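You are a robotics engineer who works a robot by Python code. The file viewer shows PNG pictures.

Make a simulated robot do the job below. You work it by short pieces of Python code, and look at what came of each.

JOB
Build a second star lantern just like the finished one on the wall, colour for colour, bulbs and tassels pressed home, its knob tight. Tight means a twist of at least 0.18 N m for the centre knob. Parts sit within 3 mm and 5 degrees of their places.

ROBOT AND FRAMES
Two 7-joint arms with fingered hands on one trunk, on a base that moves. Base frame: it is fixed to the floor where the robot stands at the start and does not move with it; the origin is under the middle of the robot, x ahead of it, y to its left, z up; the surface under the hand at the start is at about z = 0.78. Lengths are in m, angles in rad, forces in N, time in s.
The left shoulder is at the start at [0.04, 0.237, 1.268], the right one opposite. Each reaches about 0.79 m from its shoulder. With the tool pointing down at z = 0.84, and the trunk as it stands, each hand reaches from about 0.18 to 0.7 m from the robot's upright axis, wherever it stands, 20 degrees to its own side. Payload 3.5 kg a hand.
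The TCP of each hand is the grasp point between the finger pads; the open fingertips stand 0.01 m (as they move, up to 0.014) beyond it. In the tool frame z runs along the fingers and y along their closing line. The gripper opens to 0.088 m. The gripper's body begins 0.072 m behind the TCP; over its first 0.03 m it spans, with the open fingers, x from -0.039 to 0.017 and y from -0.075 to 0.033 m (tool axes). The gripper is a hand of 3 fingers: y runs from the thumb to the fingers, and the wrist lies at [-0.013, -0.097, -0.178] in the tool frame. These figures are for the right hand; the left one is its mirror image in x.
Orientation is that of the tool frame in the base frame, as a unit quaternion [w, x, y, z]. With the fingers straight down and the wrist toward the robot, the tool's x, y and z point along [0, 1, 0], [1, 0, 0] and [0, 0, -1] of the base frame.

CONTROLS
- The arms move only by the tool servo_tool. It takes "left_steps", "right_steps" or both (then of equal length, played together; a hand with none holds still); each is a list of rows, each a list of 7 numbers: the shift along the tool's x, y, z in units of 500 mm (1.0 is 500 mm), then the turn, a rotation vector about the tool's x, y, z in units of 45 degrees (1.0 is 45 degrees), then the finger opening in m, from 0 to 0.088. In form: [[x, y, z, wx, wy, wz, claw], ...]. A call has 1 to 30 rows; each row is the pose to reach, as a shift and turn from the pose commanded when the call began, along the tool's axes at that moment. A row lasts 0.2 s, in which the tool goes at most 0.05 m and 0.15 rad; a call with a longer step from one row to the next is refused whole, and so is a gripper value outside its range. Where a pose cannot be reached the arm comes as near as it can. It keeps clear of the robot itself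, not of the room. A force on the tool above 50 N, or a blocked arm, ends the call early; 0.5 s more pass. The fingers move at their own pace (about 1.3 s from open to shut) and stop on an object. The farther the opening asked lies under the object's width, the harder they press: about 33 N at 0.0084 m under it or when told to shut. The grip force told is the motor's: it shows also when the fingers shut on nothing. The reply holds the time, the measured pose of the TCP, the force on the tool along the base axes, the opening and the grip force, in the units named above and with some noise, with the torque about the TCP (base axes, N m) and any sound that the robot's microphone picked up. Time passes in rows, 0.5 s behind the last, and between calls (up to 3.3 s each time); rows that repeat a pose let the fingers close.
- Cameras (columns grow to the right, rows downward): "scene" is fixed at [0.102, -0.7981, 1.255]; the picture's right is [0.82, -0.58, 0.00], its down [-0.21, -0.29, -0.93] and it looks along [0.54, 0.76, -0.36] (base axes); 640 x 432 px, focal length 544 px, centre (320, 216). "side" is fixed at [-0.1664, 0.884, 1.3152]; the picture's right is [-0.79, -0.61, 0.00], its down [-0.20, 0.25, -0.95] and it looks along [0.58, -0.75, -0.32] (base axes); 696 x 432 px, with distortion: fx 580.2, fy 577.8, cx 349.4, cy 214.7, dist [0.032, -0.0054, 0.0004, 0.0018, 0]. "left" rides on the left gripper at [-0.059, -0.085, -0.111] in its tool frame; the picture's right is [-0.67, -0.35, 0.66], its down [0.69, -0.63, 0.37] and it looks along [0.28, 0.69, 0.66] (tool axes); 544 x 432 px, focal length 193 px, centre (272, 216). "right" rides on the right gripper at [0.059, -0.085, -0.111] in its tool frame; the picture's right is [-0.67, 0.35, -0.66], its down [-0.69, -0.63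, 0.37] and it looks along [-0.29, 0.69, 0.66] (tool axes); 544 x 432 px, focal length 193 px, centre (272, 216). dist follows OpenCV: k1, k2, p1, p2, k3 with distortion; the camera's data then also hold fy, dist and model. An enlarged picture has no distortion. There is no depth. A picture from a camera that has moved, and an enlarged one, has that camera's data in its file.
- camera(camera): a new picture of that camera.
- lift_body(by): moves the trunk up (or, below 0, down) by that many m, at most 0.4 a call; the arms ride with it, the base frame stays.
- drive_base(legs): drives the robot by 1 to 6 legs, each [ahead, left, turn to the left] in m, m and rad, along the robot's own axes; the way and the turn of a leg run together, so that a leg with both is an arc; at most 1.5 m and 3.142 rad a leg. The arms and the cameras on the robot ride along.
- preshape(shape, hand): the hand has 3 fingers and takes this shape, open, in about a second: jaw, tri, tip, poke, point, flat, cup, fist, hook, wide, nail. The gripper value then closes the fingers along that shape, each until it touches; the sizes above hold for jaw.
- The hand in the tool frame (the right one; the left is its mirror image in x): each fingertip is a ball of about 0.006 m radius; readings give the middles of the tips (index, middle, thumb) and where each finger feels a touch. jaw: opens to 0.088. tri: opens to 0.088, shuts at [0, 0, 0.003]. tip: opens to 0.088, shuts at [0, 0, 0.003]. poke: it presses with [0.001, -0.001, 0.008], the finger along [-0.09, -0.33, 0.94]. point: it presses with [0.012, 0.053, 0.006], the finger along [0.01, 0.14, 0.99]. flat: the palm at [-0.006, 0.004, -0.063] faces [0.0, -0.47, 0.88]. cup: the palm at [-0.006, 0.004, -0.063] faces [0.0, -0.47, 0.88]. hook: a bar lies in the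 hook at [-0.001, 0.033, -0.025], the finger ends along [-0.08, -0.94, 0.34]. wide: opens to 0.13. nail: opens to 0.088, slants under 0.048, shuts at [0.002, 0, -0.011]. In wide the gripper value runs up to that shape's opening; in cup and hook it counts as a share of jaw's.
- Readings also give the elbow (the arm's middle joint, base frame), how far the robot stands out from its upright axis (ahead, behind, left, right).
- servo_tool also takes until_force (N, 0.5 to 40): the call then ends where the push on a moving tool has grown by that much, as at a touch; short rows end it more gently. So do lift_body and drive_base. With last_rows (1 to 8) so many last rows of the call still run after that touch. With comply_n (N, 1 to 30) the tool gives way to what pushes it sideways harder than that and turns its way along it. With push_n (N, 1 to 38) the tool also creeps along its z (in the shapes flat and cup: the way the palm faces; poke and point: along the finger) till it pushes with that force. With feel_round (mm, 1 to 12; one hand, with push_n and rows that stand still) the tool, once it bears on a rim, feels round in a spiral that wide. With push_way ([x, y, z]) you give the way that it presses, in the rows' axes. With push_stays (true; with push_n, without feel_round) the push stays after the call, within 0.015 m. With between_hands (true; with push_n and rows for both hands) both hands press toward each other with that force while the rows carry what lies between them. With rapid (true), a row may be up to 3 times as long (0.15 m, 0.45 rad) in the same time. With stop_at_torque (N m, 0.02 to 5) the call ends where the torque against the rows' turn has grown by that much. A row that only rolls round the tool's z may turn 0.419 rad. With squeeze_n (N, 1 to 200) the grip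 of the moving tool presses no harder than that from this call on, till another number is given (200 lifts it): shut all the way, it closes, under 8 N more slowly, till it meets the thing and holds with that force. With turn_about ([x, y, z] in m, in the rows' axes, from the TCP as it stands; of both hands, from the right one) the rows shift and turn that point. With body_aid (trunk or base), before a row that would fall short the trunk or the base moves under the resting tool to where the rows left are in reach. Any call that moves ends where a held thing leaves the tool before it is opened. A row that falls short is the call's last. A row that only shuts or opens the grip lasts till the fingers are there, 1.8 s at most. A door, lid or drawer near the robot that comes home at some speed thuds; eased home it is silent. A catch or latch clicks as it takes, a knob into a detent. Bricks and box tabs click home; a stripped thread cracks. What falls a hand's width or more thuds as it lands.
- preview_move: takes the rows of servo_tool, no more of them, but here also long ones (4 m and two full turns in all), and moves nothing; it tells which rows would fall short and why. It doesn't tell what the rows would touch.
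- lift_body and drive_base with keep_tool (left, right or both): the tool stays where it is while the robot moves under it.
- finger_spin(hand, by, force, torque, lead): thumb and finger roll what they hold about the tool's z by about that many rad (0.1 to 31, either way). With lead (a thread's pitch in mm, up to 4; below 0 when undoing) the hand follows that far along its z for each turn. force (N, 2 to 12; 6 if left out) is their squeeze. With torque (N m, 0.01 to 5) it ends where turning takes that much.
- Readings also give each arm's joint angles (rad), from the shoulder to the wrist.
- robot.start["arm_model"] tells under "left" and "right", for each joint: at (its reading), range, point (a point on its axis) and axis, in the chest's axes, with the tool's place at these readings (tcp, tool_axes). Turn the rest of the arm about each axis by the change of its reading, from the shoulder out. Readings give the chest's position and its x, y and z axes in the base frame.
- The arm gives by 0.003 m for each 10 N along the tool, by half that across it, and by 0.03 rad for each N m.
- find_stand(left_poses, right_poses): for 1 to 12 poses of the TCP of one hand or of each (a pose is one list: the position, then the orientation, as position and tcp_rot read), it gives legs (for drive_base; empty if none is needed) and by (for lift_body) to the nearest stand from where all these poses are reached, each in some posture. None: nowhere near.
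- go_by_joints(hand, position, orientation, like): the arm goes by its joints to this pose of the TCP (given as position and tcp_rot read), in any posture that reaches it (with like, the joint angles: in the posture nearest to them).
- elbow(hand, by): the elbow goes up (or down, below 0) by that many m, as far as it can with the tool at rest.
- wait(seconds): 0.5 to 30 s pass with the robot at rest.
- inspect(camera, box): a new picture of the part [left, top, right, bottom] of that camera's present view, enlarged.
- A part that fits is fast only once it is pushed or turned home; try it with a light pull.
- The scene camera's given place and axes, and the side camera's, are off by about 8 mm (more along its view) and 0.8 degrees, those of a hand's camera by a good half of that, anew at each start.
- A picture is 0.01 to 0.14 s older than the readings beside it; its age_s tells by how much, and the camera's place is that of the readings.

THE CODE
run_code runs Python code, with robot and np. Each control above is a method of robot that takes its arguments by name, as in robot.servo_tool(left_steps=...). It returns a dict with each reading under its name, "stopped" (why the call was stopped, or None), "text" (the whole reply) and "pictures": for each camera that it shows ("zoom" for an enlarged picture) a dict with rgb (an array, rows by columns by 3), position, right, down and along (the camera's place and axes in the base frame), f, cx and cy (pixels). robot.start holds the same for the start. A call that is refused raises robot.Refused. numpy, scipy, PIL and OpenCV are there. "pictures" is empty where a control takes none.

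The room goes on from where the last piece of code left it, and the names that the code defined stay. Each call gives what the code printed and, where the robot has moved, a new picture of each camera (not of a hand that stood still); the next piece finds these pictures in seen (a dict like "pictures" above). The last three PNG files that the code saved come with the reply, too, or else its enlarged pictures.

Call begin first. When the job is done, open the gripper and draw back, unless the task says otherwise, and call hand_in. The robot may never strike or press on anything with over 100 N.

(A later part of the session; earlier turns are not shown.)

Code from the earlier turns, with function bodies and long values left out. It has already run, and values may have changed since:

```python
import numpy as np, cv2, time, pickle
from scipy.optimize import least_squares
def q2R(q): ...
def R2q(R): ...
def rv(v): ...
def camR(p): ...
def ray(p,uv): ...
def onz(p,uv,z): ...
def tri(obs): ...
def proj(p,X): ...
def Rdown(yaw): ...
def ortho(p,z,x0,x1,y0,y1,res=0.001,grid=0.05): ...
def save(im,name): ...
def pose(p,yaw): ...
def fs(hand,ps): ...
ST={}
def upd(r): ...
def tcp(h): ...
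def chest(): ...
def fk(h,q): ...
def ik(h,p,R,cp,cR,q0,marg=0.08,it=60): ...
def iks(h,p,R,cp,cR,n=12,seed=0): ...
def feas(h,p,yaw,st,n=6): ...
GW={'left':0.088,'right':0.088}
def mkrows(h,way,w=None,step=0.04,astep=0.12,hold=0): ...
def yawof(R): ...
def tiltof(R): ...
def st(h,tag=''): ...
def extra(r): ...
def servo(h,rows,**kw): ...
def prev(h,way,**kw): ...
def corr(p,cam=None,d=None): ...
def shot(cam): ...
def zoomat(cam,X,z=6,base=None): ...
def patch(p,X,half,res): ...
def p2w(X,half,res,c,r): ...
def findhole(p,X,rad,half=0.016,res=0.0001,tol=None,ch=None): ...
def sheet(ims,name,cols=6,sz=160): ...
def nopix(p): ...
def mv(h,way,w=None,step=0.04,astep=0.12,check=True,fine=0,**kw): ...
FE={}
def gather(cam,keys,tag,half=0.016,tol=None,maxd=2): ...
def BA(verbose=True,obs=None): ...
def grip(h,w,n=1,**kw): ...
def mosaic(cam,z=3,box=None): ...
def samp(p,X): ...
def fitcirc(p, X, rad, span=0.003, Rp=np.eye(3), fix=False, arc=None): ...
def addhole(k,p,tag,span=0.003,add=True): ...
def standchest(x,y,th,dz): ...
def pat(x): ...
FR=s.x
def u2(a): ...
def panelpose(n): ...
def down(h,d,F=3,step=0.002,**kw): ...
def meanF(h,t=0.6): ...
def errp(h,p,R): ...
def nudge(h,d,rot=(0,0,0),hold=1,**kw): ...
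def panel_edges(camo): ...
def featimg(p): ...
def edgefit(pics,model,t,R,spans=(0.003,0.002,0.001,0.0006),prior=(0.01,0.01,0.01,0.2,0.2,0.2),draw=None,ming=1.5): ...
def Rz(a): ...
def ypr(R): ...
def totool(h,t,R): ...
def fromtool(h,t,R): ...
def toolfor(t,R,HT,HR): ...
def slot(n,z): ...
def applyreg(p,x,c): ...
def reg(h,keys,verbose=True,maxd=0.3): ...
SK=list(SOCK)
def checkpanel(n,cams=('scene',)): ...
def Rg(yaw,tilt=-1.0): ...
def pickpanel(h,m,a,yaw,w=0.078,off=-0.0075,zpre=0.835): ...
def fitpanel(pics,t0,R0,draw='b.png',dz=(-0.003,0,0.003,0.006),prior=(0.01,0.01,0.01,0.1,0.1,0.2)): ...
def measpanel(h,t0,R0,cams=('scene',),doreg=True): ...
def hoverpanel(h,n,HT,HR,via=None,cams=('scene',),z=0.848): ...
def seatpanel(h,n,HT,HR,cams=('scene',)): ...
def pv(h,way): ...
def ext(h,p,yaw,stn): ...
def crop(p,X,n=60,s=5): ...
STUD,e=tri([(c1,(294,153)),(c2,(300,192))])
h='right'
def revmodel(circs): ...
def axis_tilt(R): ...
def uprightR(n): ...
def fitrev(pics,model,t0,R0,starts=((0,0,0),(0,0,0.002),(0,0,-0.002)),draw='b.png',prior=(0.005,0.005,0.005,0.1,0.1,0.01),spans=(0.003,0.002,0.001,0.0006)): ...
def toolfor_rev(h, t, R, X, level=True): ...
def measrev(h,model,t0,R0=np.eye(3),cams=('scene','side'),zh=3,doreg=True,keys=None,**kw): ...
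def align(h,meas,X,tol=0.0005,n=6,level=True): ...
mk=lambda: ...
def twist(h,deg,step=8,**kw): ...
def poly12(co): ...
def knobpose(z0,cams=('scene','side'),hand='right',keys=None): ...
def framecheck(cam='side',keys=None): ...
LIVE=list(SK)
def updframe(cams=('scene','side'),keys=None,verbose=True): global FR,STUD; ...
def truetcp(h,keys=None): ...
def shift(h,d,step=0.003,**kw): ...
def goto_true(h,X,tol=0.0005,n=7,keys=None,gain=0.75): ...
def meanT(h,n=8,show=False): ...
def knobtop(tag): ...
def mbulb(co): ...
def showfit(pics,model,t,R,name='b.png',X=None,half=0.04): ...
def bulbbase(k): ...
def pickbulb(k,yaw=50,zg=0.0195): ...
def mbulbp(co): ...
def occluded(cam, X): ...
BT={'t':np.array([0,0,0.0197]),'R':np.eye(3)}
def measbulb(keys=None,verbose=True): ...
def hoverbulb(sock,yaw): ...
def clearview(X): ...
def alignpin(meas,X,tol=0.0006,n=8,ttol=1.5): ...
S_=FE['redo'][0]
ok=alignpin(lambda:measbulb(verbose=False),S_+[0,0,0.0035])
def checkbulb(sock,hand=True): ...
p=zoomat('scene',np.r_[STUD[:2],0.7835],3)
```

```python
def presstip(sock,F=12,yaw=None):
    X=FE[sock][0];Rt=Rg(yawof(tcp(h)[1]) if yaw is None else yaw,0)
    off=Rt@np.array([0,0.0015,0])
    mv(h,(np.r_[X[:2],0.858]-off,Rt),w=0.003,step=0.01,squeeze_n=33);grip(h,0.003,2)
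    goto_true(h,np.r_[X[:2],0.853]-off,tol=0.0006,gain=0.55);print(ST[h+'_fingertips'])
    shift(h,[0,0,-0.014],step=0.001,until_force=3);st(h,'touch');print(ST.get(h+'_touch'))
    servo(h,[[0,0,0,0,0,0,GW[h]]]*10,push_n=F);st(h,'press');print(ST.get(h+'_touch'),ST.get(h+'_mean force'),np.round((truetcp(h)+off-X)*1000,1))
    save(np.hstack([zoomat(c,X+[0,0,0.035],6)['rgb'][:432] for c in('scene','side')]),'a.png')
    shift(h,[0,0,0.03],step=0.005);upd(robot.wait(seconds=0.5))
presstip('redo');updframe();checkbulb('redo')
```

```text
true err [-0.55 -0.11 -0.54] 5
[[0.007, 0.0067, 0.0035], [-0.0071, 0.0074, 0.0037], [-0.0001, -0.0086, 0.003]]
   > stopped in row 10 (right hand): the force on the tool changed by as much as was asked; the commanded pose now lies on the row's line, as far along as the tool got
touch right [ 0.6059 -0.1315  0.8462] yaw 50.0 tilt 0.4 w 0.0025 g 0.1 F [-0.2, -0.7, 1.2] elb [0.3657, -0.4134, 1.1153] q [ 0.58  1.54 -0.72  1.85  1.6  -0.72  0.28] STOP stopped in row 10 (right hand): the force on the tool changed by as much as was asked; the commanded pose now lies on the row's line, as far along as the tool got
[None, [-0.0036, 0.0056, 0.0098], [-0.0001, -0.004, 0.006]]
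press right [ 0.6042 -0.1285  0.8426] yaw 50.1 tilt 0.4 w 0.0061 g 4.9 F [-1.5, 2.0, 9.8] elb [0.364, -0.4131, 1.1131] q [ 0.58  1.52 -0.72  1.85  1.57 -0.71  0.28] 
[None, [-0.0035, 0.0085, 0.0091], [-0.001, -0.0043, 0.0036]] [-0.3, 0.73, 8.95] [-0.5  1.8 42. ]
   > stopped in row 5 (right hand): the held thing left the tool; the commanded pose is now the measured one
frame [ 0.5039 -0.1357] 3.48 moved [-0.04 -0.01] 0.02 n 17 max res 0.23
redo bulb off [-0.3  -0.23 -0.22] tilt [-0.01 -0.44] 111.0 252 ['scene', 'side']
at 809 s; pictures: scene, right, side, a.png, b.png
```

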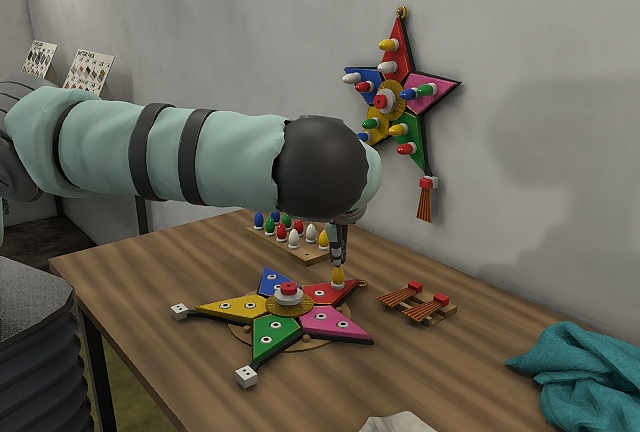

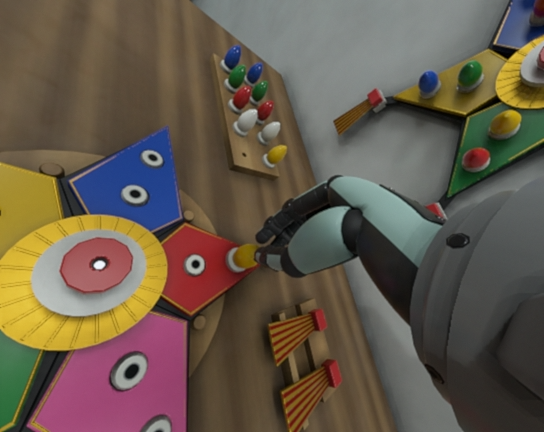

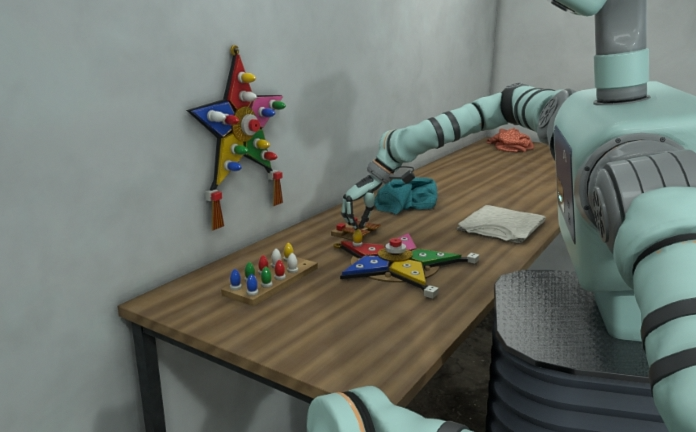

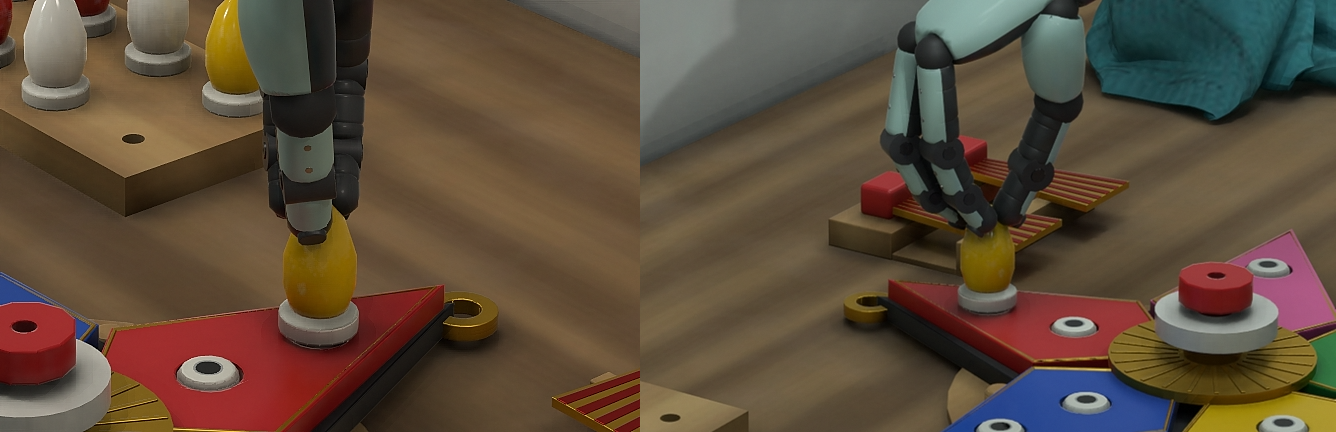

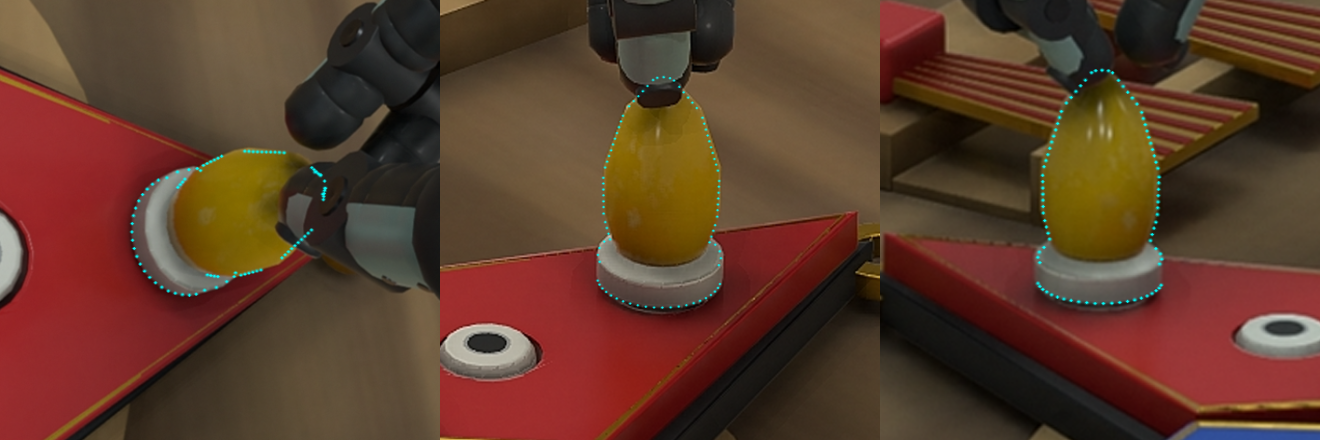

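```python
shift(h,[0,0,0.03],step=0.01,squeeze_n=12)
mv(h,([0.60,-0.2,0.90],Rg(40,0)),w=0.036);upd(robot.wait(seconds=0.5));st(h)
ims=[];CR={}
for nm,X in(('L',[0.353,-0.045,0.802]),('R',[0.371,-0.252,0.802])):
    CR[nm]=[crop(zoomat(c,X,6),X,n,s) for c,n,s in(('scene',100,3),('side',60,5))]
    ims.append(np.hstack([c['rgb'] for c in CR[nm]]))
save(np.vstack(ims),'a.png')
```

```text
right [ 0.5998 -0.1991  0.901 ] yaw 40.1 tilt 0.2 w 0.0361 g 0.1 F [0.0, 0.1, 0.1] elb [0.3265, -0.4283, 1.2042] q [ 0.45  1.87 -0.67  1.93  1.76 -0.54  0.28]
at 811 s; pictures: scene, right, side, a.png
```

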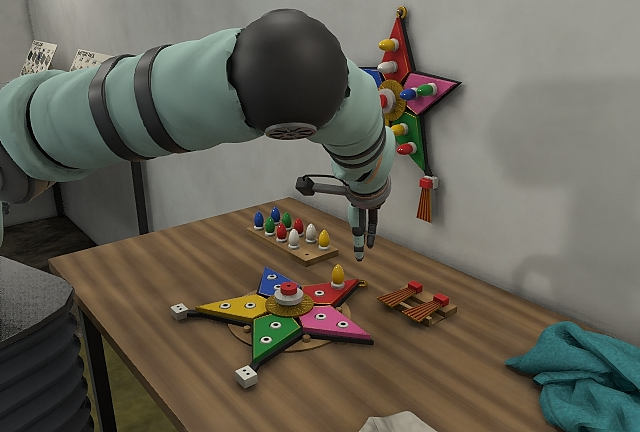

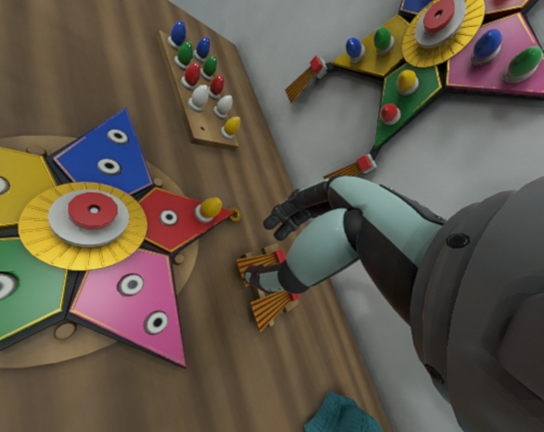

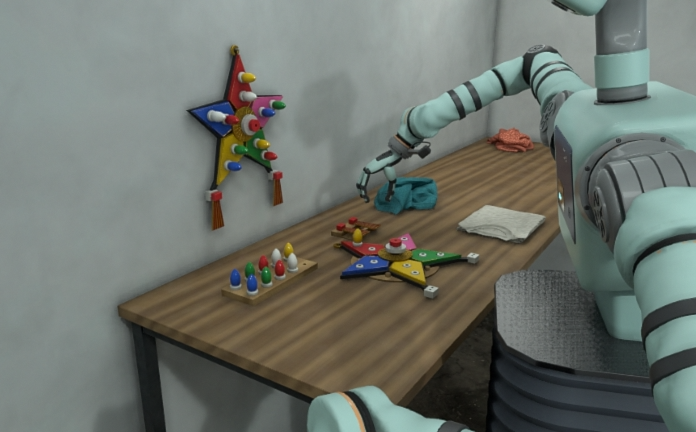

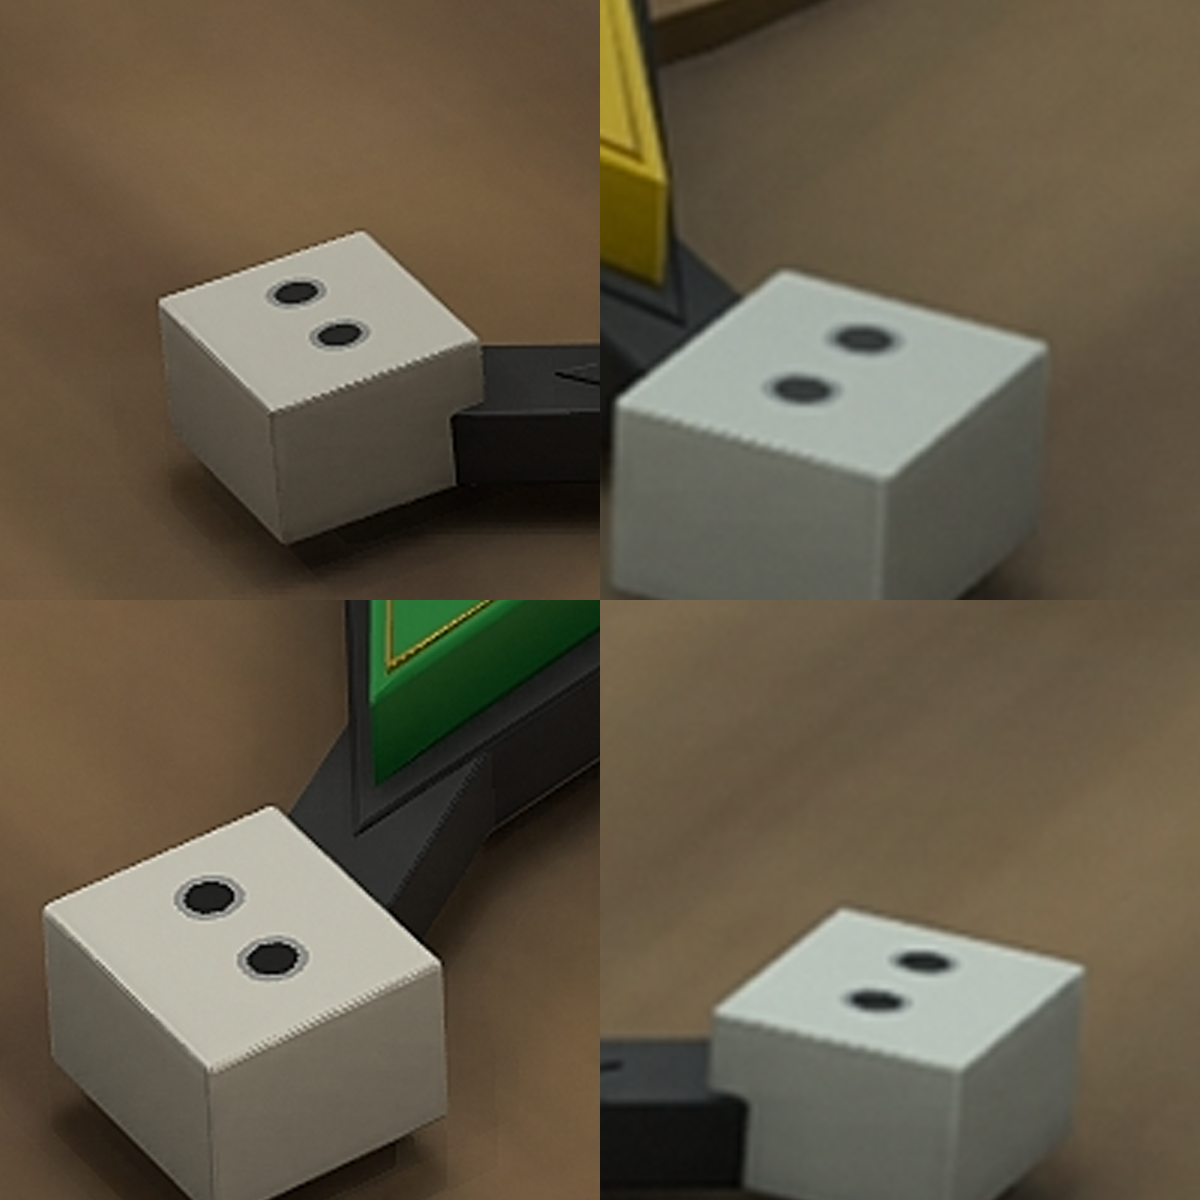

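```python
HB={'L1':tri([(CR['L'][0],(296,292.5)),(CR['L'][1],(202,389.5))]),'L2':tri([(CR['L'][0],(340,334.5)),(CR['L'][1],(263,340))]),
'R1':tri([(CR['R'][0],(210,297)),(CR['R'][1],(276,401))]),'R2':tri([(CR['R'][0],(273,358.5)),(CR['R'][1],(324,362))])}
def toframe(X): return Rz(-np.degrees(FR[2]))@(X-np.r_[FR[:2],0])
def fromframe(x): return Rz(np.degrees(FR[2]))@np.array(x)+np.r_[FR[:2],0]
for k,(X,e) in HB.items(): print(k,X,e[0],toframe(X))
print('bottom',tri([(CR['L'][0],(272,413)),(CR['L'][1],(447,346))]),onz(CR['L'][0],(286,544),0.7835))
LOC={'L1':[-0.1440,0.1093,0.7993],'L2':[-0.1440,0.1003,0.7993],'R1':[-0.1440,-0.1003,0.7993],'R2':[-0.1440,-0.1093,0.7993]}
```

```text
L1 [ 0.3554 -0.0368  0.7979] 1.7508656620905762e-06 [-0.1422  0.1077  0.7979]
L2 [ 0.356  -0.0458  0.7979] 1.0853100773476475e-05 [-0.1421  0.0987  0.7979]
R1 [ 0.3681 -0.2428  0.7977] 8.680360269054045e-05 [-0.142  -0.0987  0.7977]
R2 [ 0.3686 -0.2518  0.7977] 5.3873897919223876e-05 [-0.142  -0.1077  0.7977]
bottom (array([ 0.3467, -0.0538,  0.7971]), [4.8007288181505694e-05, 4.800728818147662e-05]) [ 0.3468 -0.0533  0.7835]
at 811 s; pictures: none, as the robot has not moved
```

```python
LOC={'L1':[-0.1421,0.1077,0.7978],'L2':[-0.1421,0.0987,0.7978],'R1':[-0.1421,-0.0987,0.7978],'R2':[-0.1421,-0.1077,0.7978],'ktop':[0,0,0.8349]}
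def setmarks():
    for k,x in LOC.items(): FE[k]=(fromframe(x),0.0033 if k=='ktop' else 0.002)
def updframe(cams=('scene','side'),keys=None,verbose=True):
    global FR,STUD
    ob=[]
    for cam in cams:
        for k in keys or LIVE:
            if occluded(cam,FE[k][0]): continue
            W,_=findhole(zoomat(cam,FE[k][0],6),FE[k][0],FE[k][1],0.012,tol=0.006 if k in SK else 0.0043)
            if W is not None: ob.append((toframe(FE[k][0])[:2],W[:2]))
    if len(ob)<2: print('frame: too few');return
    L=np.array([o[0] for o in ob]);Wd=np.array([o[1] for o in ob])
    s=least_squares(lambda x:np.r_[(L@rv([0,0,x[2]])[:2,:2].T+x[:2]-Wd).ravel()/0.00015,(x[2]-FR[2])/0.01],FR[:3],loss='cauchy',f_scale=3,x_scale=[.001,.001,.01])
    if verbose: print('frame',np.round(s.x[:2],5),round(np.degrees(s.x[2]),2),'moved',np.round((s.x[:2]-FR[:2])*1000,2),round(np.degrees(s.x[2]-FR[2]),2),'n',len(ob),'max res',round(np.abs(s.fun[:-1]).max()*0.15,2))
    FR=np.r_[s.x,FR[3:]];STUD=np.r_[FR[:2],0.8307]
    for k,xy in zip(SK,pat(FR)): FE[k]=(np.r_[xy,0.8012],0.0035)
    setmarks()
setmarks();LIVE+=list(LOC);updframe()
def hoverbulb(sock,yaw):
    S_=FE[sock][0];p,R=tcp(h)
    mv(h,([p[0],p[1],0.89],R),step=0.02)
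    Rt=Rg(yaw,0);mv(h,([S_[0],S_[1],0.89],Rt),step=0.035)
    mv(h,(S_+[0,0,0.039],Rt),step=0.012);clearview(S_+[0,0,0.005]);upd(robot.wait(seconds=0.5));st(h,'hover')
def insertbulb(sock):
    S_=FE[sock][0]
    for att in range(3):
        ok=alignpin(lambda:measbulb(verbose=False),S_+[0,0,0.0035],ttol=2.0)
        if not ok: print('not aligned');continue
        shift(h,[0,0,-0.015],step=0.0008,until_force=3);upd(robot.wait(seconds=0.5));tip,R0=measbulb();e=(tip-S_)*1000;print('   depth',np.round(e,2))
        if e[2]<-1.6 and np.hypot(*e[:2])<1.3: break
        shift(h,[0,0,0.005]);upd(robot.wait(seconds=0.5))
    else: return False
    servo(h,[[0,0,0,0,0,0,GW[h]]]*8,push_n=7);st(h,'push');measbulb()
    grip(h,0.036,2);shift(h,[0,0,0.858-tcp(h)[0][2]],step=0.01)
    if sock in LIVE: LIVE.remove(sock)
    upd(robot.wait(seconds=0.5));updframe();checkbulb(sock);return True
def presstip(sock,F=15):
    X=FE[sock][0];Rt=Rg(yawof(tcp(h)[1]),0);off=Rt@np.array([-0.0005,0.0010,0])
    mv(h,(np.r_[X[:2],0.862]-off,Rt),w=0.003,step=0.01,squeeze_n=33);grip(h,0.003,2)
    goto_true(h,np.r_[X[:2],0.857]-off,tol=0.0007,gain=0.55)
    shift(h,[0,0,-0.016],step=0.001,until_force=3);print('touch',tcp(h)[0],ST.get(h+'_touch'))
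    servo(h,[[0,0,0,0,0,0,GW[h]]]*14,push_n=F);st(h,'press');print(ST.get(h+'_touch'),ST.get(h+'_mean force'))
    servo(h,mkrows(h,[(tcp(h)[0]+[0,0,0.004],None)],step=0.004,hold=1));servo(h,mkrows(h,[(tcp(h)[0]+[0,0,0.025],None)],w=0.036,step=0.008))
    upd(robot.wait(seconds=0.5));updframe();return checkbulb(sock)
def pickbulb(k,yaw=50,zg=0.0195):
    B=bulbbase(k);Rt=Rg(yaw,-0.3);p,R=tcp(h)
    if p[2]<0.872: mv(h,([p[0],p[1],0.875],R),w=0.036)
    mv(h,[([B[0],B[1],0.875],Rt),([B[0],B[1],0.858],Rt)],w=0.036);mv(h,([B[0],B[1],0.843],Rt),step=0.008);upd(robot.wait(seconds=0.5))
    p=zoomat(h,B+[0,0,0.02],5);t,R,n1,n2=edgefit([p],mbulb,B,np.eye(3),spans=(0.003,0.002,0.001),prior=(0.003,0.003,0.0002,0.005,0.005,0.01))
    e=t-B;print(k,'seen off',np.round(e*1000,1),n1,n2)
    if np.linalg.norm(e)>0.003 or n1<30: e*=0
    shift(h,np.r_[(B+e*0.7-tcp(h)[0])[:2]*0.8,0])
    shift(h,[0,0,B[2]+zg-tcp(h)[0][2]],step=0.004,until_force=3.5)
    if ST['stopped']: st(h);return False
    servo(h,[[0,0,0,0,0,0,0.004]]*6,squeeze_n=12);st(h,'shut');print(ST.get(h+'_touch'))
    shift(h,[0,0,0.02],step=0.002,until_force=8)
    BT['t']=np.array([-0.0005,-0.0015,zg]);BT['n']=np.array([0,0,-1.])
    return not ST['stopped']
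if pickbulb('yellowF'):
    hoverbulb('greeni',70)
    print(insertbulb('greeni'))
```

```text
frame [ 0.5039 -0.1357] 3.47 moved [-0.01 -0.  ] -0.01 n 27 max res 0.39
yellowF seen off [-0.   0.1  0.2] 40.0 87
shut right [0.6814 0.0214 0.8142] yaw 49.7 tilt 0.6 w 0.0137 g 11.9 F [0.4, 0.4, 0.0] elb [0.4373, -0.279, 1.0266] q [ 0.95  0.97 -0.81  1.38  1.41 -0.98  0.37] 
[[0.006, 0.007, 0.0032], [-0.0058, 0.0081, 0.0029], [0.0001, -0.0111, 0.0026]]
hover right [ 0.4576 -0.1743  0.8408] yaw 70.1 tilt 0.2 w 0.0136 g 8.7 F [0.8, -0.1, 0.0] elb [0.3157, -0.4318, 1.2275] q [ 0.28  1.98 -0.83  2.25  2.12 -0.19 -0.68] 
   e [ 3.85 -2.53  7.45] tilt [-0.14  2.55]
   e [ 0.31  0.68 -0.01] tilt [-0.35 -0.2 ]
   e [-0.81  0.8   0.01] tilt [-0.19 -0.83]
   e [ 0.42  0.07 -0.36] tilt [-0.09 -0.58]
   > stopped in row 10 (right hand): the force on the tool changed by as much as was asked; the commanded pose now lies on the row's line, as far along as the tool got
bulb base [ 0.4558 -0.1756  0.8074] tilt [0.34 0.76] 105.0 248 ['scene', 'side'] in hand [-2.7 -1.9 20.8]
   depth [-0.16 -0.59 -2.79]
push right [ 0.4541 -0.174   0.8244] yaw 70.1 tilt 2.5 w 0.0126 g 11.6 F [-1.5, 0.3, 6.7] elb [0.3148, -0.4339, 1.2103] q [ 0.32  1.92 -0.92  2.23  2.32 -0.14 -0.96] 
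bulb base [ 0.4566 -0.1752  0.8057] tilt [-1.71  0.39] 104.0 238 ['scene', 'side'] in hand [-3.1 -1.8 18.2]
frame [ 0.5039 -0.1357] 3.47 moved [ 0.01 -0.03] 0.0 n 23 max res 0.41
greeni bulb off [-0.24 -0.52  4.58] tilt [1.2  0.41] 103.0 242 ['scene', 'side']
True
at 840 s; pictures: scene, right, side, b.png
```

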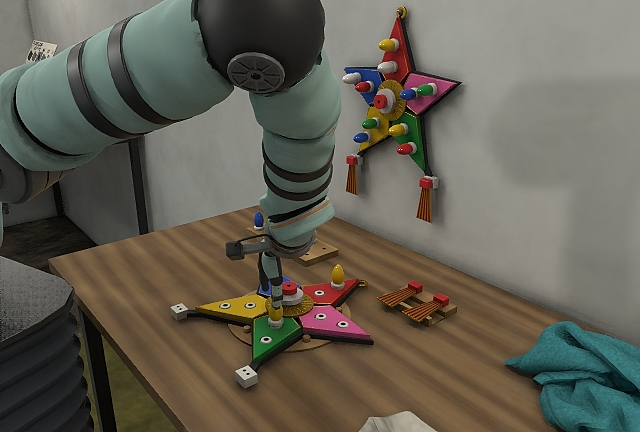

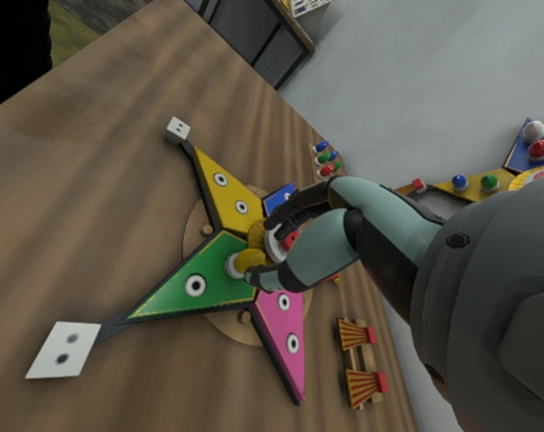

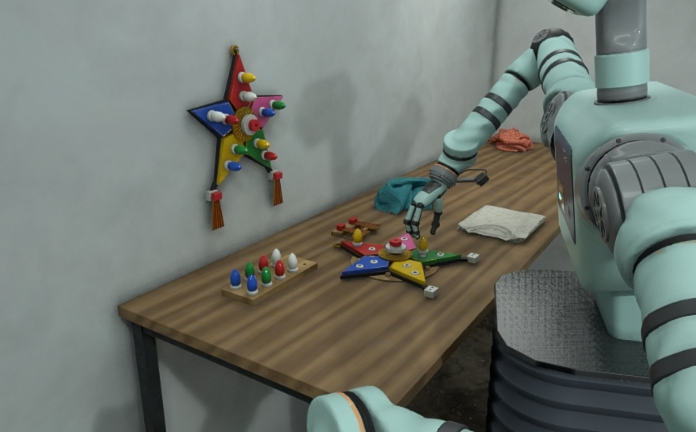

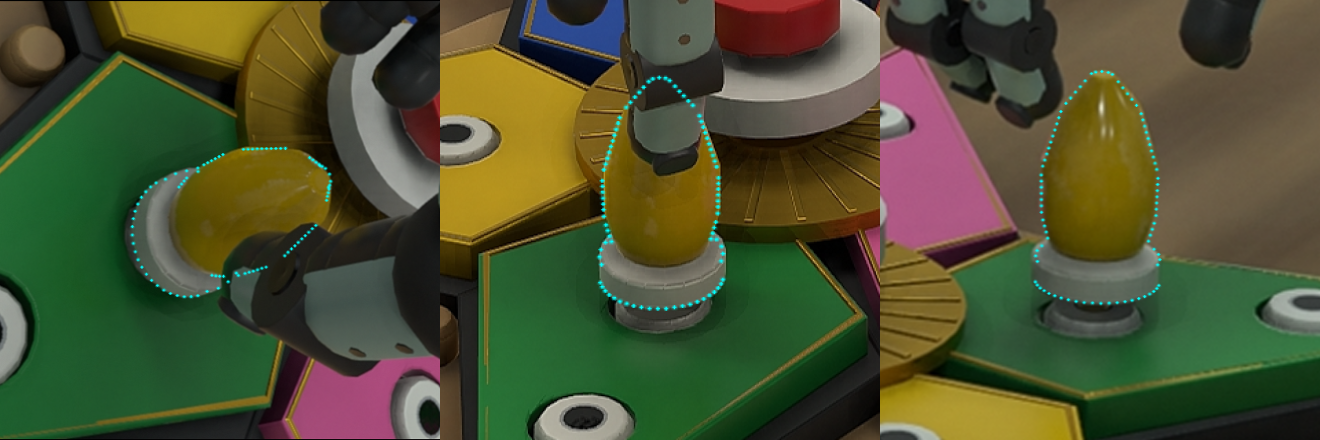

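```python
def setelbow(z):
    d=z-ST['right_elbow'][2]
    if abs(d)>0.02: r=upd(robot.elbow(hand=h,by=float(d)));extra(r)
shift(h,[0,0,0.008]);setelbow(1.17);st(h)
presstip('greeni')
```

```text
> right hand out of reach, approached as far as the arm can: row 1
 right [ 0.4549 -0.1751  0.8649] yaw 70.1 tilt 2.6 w 0.0352 g 0.0 F [0.0, 0.0, -0.2] elb [0.2724, -0.4566, 1.1985] q [ 2.04  2.11 -2.52  2.27  1.97 -0.42 -0.57] 
true err [ 0.14 -0.55 -0.28] 5
   > stopped in row 10 (right hand): the force on the tool changed by as much as was asked; the commanded pose now lies on the row's line, as far along as the tool got
touch [ 0.4544 -0.1762  0.8502] [None, [-0.0044, 0.0057, 0.0096], [-0.0012, -0.0039, 0.0062]]
   > heard: snap
press right [ 0.4555 -0.1748  0.842 ] yaw 70.2 tilt 0.1 w 0.0034 g 0.0 F [2.1, 2.2, 16.4] elb [0.3068, -0.4375, 1.2166] q [ 1.85  1.96 -2.44  2.24  1.89 -0.26 -0.55] 
[None, [-0.0028, 0.0066, 0.0088], [-0.0001, -0.0065, 0.0054]] [0.07, 0.5, 11.43]
frame [ 0.5038 -0.1358] 3.52 moved [-0.05 -0.06] 0.05 n 23 max res 0.4
greeni bulb off [-0.2  -0.49 -0.05] tilt [-0.01 -1.62] 113.0 250 ['scene', 'side']
at 859 s; pictures: scene, right, side, b.png
```

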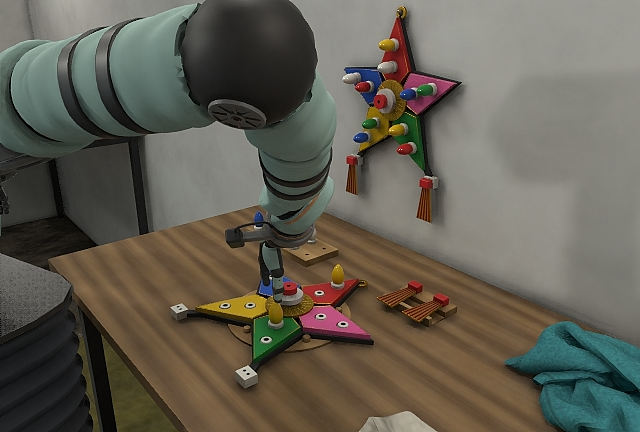

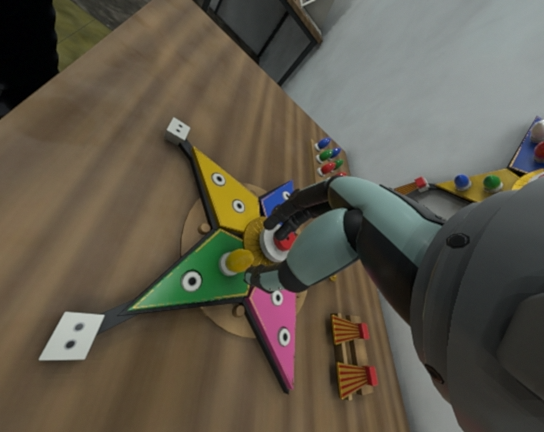

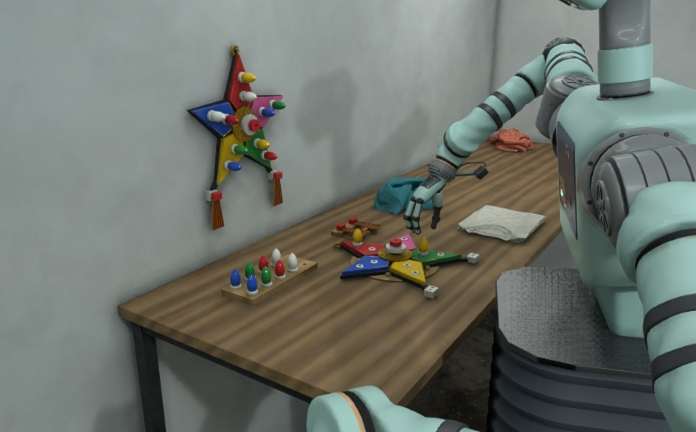

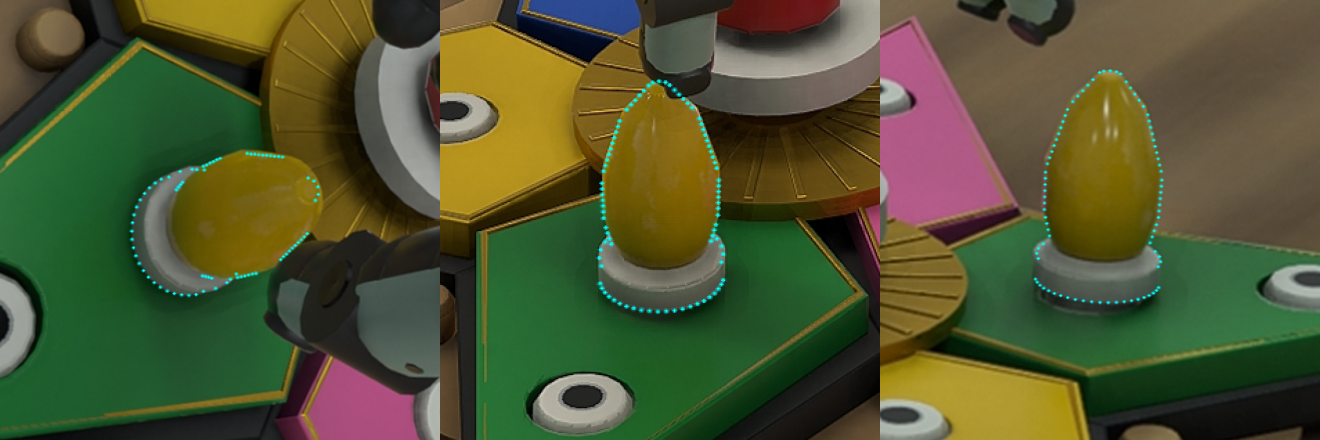

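```python
def dobulb(k,sock,yaw,pyaw=50):
    if not pickbulb(k,pyaw): print('PICK FAILED');return
    hoverbulb(sock,yaw)
    if not insertbulb(sock): print('INSERT FAILED');return
    presstip(sock)
    save(zoomat('side',np.r_[STUD[:2],0.81],4)['rgb'],'a.png')
dobulb('whiteN','redi',70)
```

```text
whiteN seen off [0.2 0.6 0.3] 51.0 87
shut right [0.6375 0.0606 0.8133] yaw 50.0 tilt 0.3 w 0.0149 g 8.2 F [-1.1, 0.4, 0.1] elb [0.4724, -0.2277, 1.1609] q [ 1.6   1.03 -1.92  1.52  1.24 -0.4   0.92] 
[[0.0052, 0.0081, 0.003], [-0.0065, 0.0078, 0.0034], [0.0002, -0.0119, 0.0031]]
hover right [ 0.5673 -0.1333  0.839 ] yaw 70.0 tilt 0.7 w 0.0145 g 8.5 F [-0.3, -0.7, 0.6] elb [0.3792, -0.3919, 1.1959] q [ 1.38  1.65 -1.8   1.87  2.25 -0.4  -0.65] 
   e [-0.48 -1.59  6.29] tilt [-2.34  1.12]
   e [-0.23  0.33 -0.27] tilt [ 0.52 -0.32]
   > stopped in row 11 (right hand): the force on the tool changed by as much as was asked; the commanded pose now lies on the row's line, as far along as the tool got
bulb base [ 0.5658 -0.1323  0.8074] tilt [ 3.05 -0.78] 111.0 258 ['scene', 'side'] in hand [ 1.6 -0.4 20.5]
   depth [-0.45 -0.23 -2.76]
push right [ 0.568  -0.1316  0.8258] yaw 70.0 tilt 2.4 w 0.0145 g 11.7 F [0.2, 0.0, 6.2] elb [0.3897, -0.3871, 1.1775] q [ 1.28  1.61 -1.72  1.8   2.4  -0.43 -0.79] 
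bulb base [ 0.5659 -0.1324  0.8056] tilt [3.73 0.18] 107.0 252 ['scene', 'side'] in hand [ 1.8 -0.7 20.7]
frame [ 0.5038 -0.1358] 3.52 moved [-0.    0.03] 0.0 n 23 max res 0.38
redi bulb off [ 0.22 -0.63  4.27] tilt [ 4.55 -0.22] 120.0 250 ['scene', 'side']
true err [-0.63  0.01  0.59] 7
   > stopped in row 10 (right hand): the force on the tool changed by as much as was asked; the commanded pose now lies on the row's line, as far along as the tool got
touch [ 0.5648 -0.134   0.8487] [None, [-0.0044, 0.0058, 0.01], [-0.0025, -0.0053, 0.0057]]
   > heard: snap
press right [ 0.5643 -0.1326  0.8415] yaw 70.0 tilt 0.2 w 0.0035 g 0.0 F [-1.0, 1.3, 13.4] elb [0.3797, -0.3938, 1.1909] q [ 1.32  1.66 -1.73  1.88  2.25 -0.4  -0.66] 
[None, [-0.0037, 0.0069, 0.0088], [-0.0008, -0.0055, 0.0055]] [-0.46, 0.6, 11.26]
frame [ 0.5038 -0.1358] 3.52 moved [0.01 0.  ] -0.01 n 23 max res 0.37
redi bulb off [-0.26 -0.63  0.14] tilt [ 2.57 -1.48] 122.0 259 ['scene', 'side']
at 904 s; pictures: scene, right, side, b.png, a.png
```

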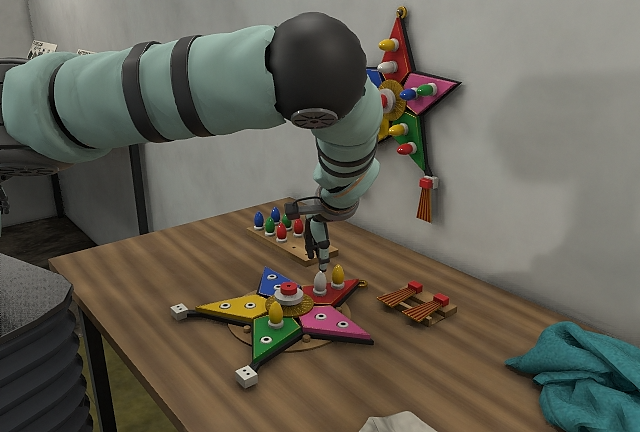

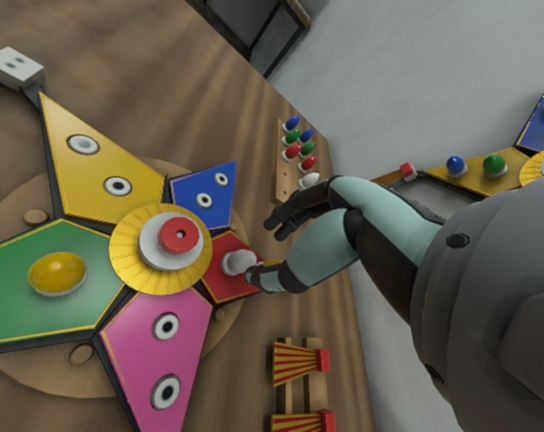

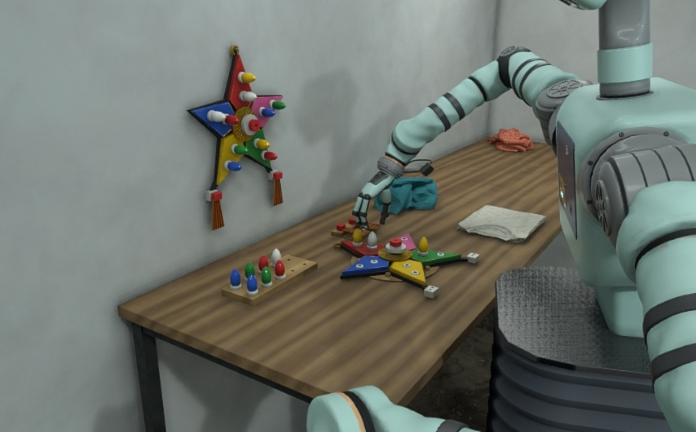

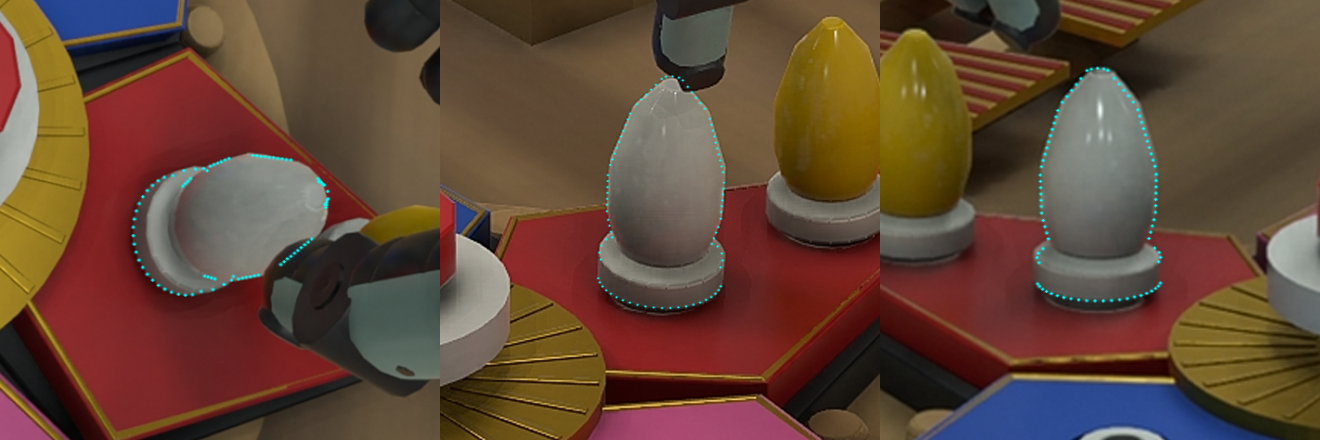

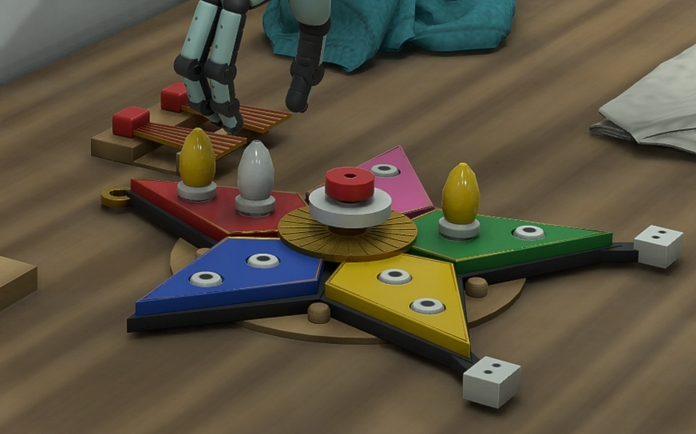

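```python
POFF=np.array([-0.0018,0.0,0])
def checkbulb(sock,hand=True):
    X=FE[sock][0];cams=[c for c in('scene','side') if not occluded(c,X+[0,0,0.01])]
    pics=([reg(h,LIVE,verbose=False)(zoomat(h,X+[0,0,0.015],5))] if hand else [])+[zoomat(c,X+[0,0,0.015],6) for c in cams]
    t,R,n1,n2=fitrev(pics,mbulb,X,np.eye(3),draw=None,starts=((0,0,0),(0,0,0.002),(0,0,0.004)),spans=(0.0025,0.0012,0.0006),prior=(0.001,0.001,0.005,0.05,0.05,0.01))
    showfit(pics,mbulb,t,R);print(sock,'bulb off',np.round((t-X)*1000,2),'tilt',axis_tilt(R),n1,n2,cams);return t-X,axis_tilt(R)
def presstip(sock,F=15,bias=(0,0)):
    X=FE[sock][0];Rt=Rg(yawof(tcp(h)[1]),0);off=Rt@POFF-np.r_[bias,0]
    mv(h,(np.r_[X[:2],0.862]-off,Rt),w=0.003,step=0.01,squeeze_n=33);grip(h,0.003,2)
    goto_true(h,np.r_[X[:2],0.857]-off,tol=0.0007,gain=0.55)
    shift(h,[0,0,-0.016],step=0.001,until_force=3);print('touch',tcp(h)[0],ST.get(h+'_touch'))
    servo(h,[[0,0,0,0,0,0,GW[h]]]*14,push_n=F);st(h,'press');print(ST.get(h+'_touch'),ST.get(h+'_mean force'))
    servo(h,mkrows(h,[(tcp(h)[0]+[0,0,0.004],None)],step=0.004,hold=1));servo(h,mkrows(h,[(tcp(h)[0]+[0,0,0.025],None)],w=0.036,step=0.008))
    upd(robot.wait(seconds=0.5));updframe();return checkbulb(sock)
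print(presstip('redi',12))
```

```text
true err [-0.44  0.44 -0.88] 3
   > stopped in row 15 (right hand): the force on the tool changed by as much as was asked; the commanded pose now lies on the row's line, as far along as the tool got
touch [ 0.5636 -0.1313  0.8446] [None, [-0.0039, 0.0057, 0.0088], [-0.0019, -0.0057, 0.0057]]
press right [ 0.564  -0.1295  0.8424] yaw 70.1 tilt 0.2 w 0.0056 g 4.9 F [-1.8, 0.0, 11.6] elb [0.3814, -0.395, 1.1868] q [ 1.31  1.66 -1.7   1.88  2.23 -0.41 -0.63] 
[None, [-0.0038, 0.0068, 0.0094], [-0.002, -0.0049, 0.005]] [-1.29, 0.51, 10.21]
frame [ 0.5038 -0.1358] 3.52 moved [ 0. -0.] -0.0 n 23 max res 0.37
redi bulb off [-0.2  -0.46 -0.04] tilt [2.9  0.98] 115.0 260 ['scene', 'side']
(array([-0.0002, -0.0005, -0.    ]), array([2.9 , 0.98]))
at 918 s; pictures: scene, side, b.png
```

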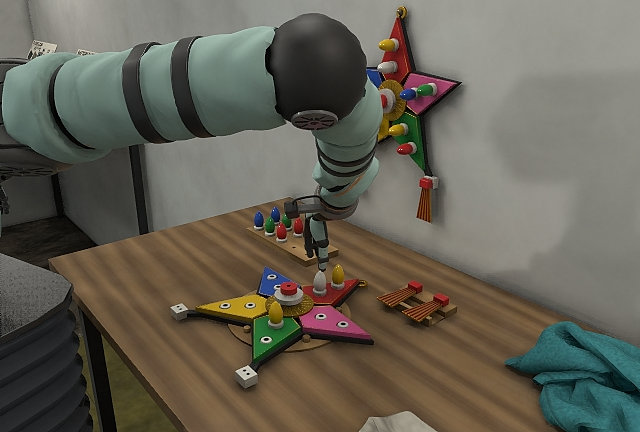

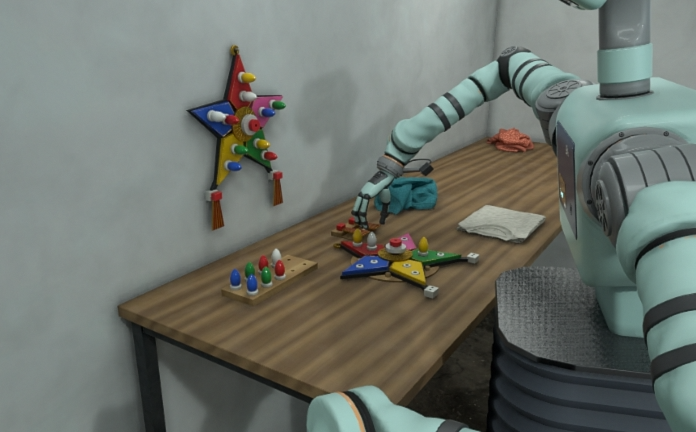

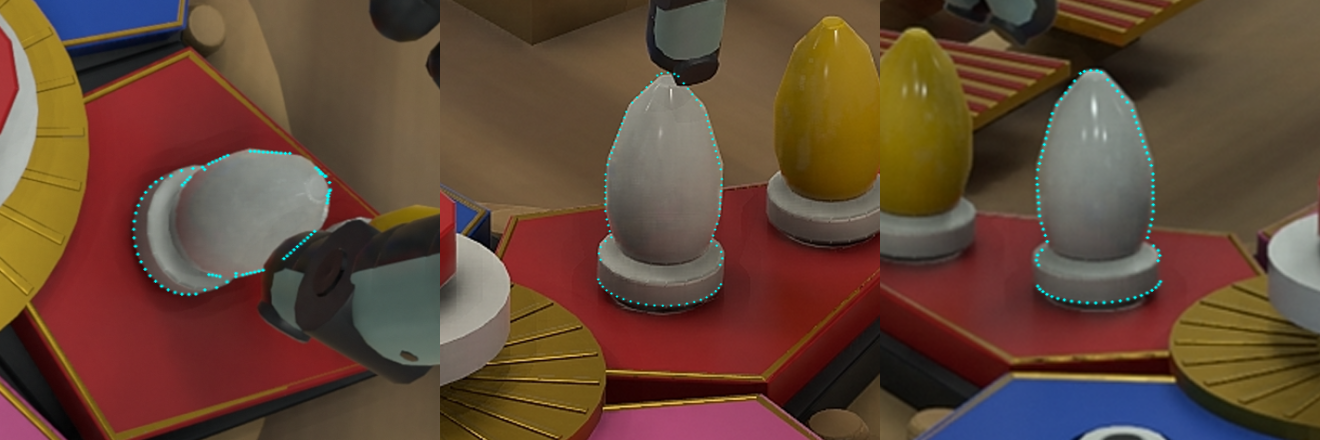

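```python
print(presstip('redi',12,bias=(-0.0024,-0.0005)))
```

```text
true err [ 0.04  0.67 -0.22] 2
   > stopped in row 14 (right hand): the force on the tool changed by as much as was asked; the commanded pose now lies on the row's line, as far along as the tool got
touch [ 0.5629 -0.132   0.8454] [None, [-0.0042, 0.0051, 0.0097], [-0.0014, -0.0034, 0.0062]]
press right [ 0.5614 -0.1305  0.8411] yaw 69.9 tilt 0.4 w 0.0066 g 5.1 F [0.3, 1.3, 12.7] elb [0.3772, -0.3972, 1.1858] q [ 1.27  1.67 -1.67  1.88  2.24 -0.41 -0.64] 
[None, [-0.0047, 0.0074, 0.0076], [-0.001, -0.0047, 0.004]] [-0.03, 1.6, 9.84]
frame [ 0.5038 -0.1358] 3.52 moved [-0.  0.] -0.0 n 23 max res 0.37
redi bulb off [-0.4  -0.5  -0.15] tilt [1.24 0.45] 124.0 257 ['scene', 'side']
(array([-0.0004, -0.0005, -0.0001]), array([1.24, 0.45]))
at 931 s; pictures: scene, side, b.png
```

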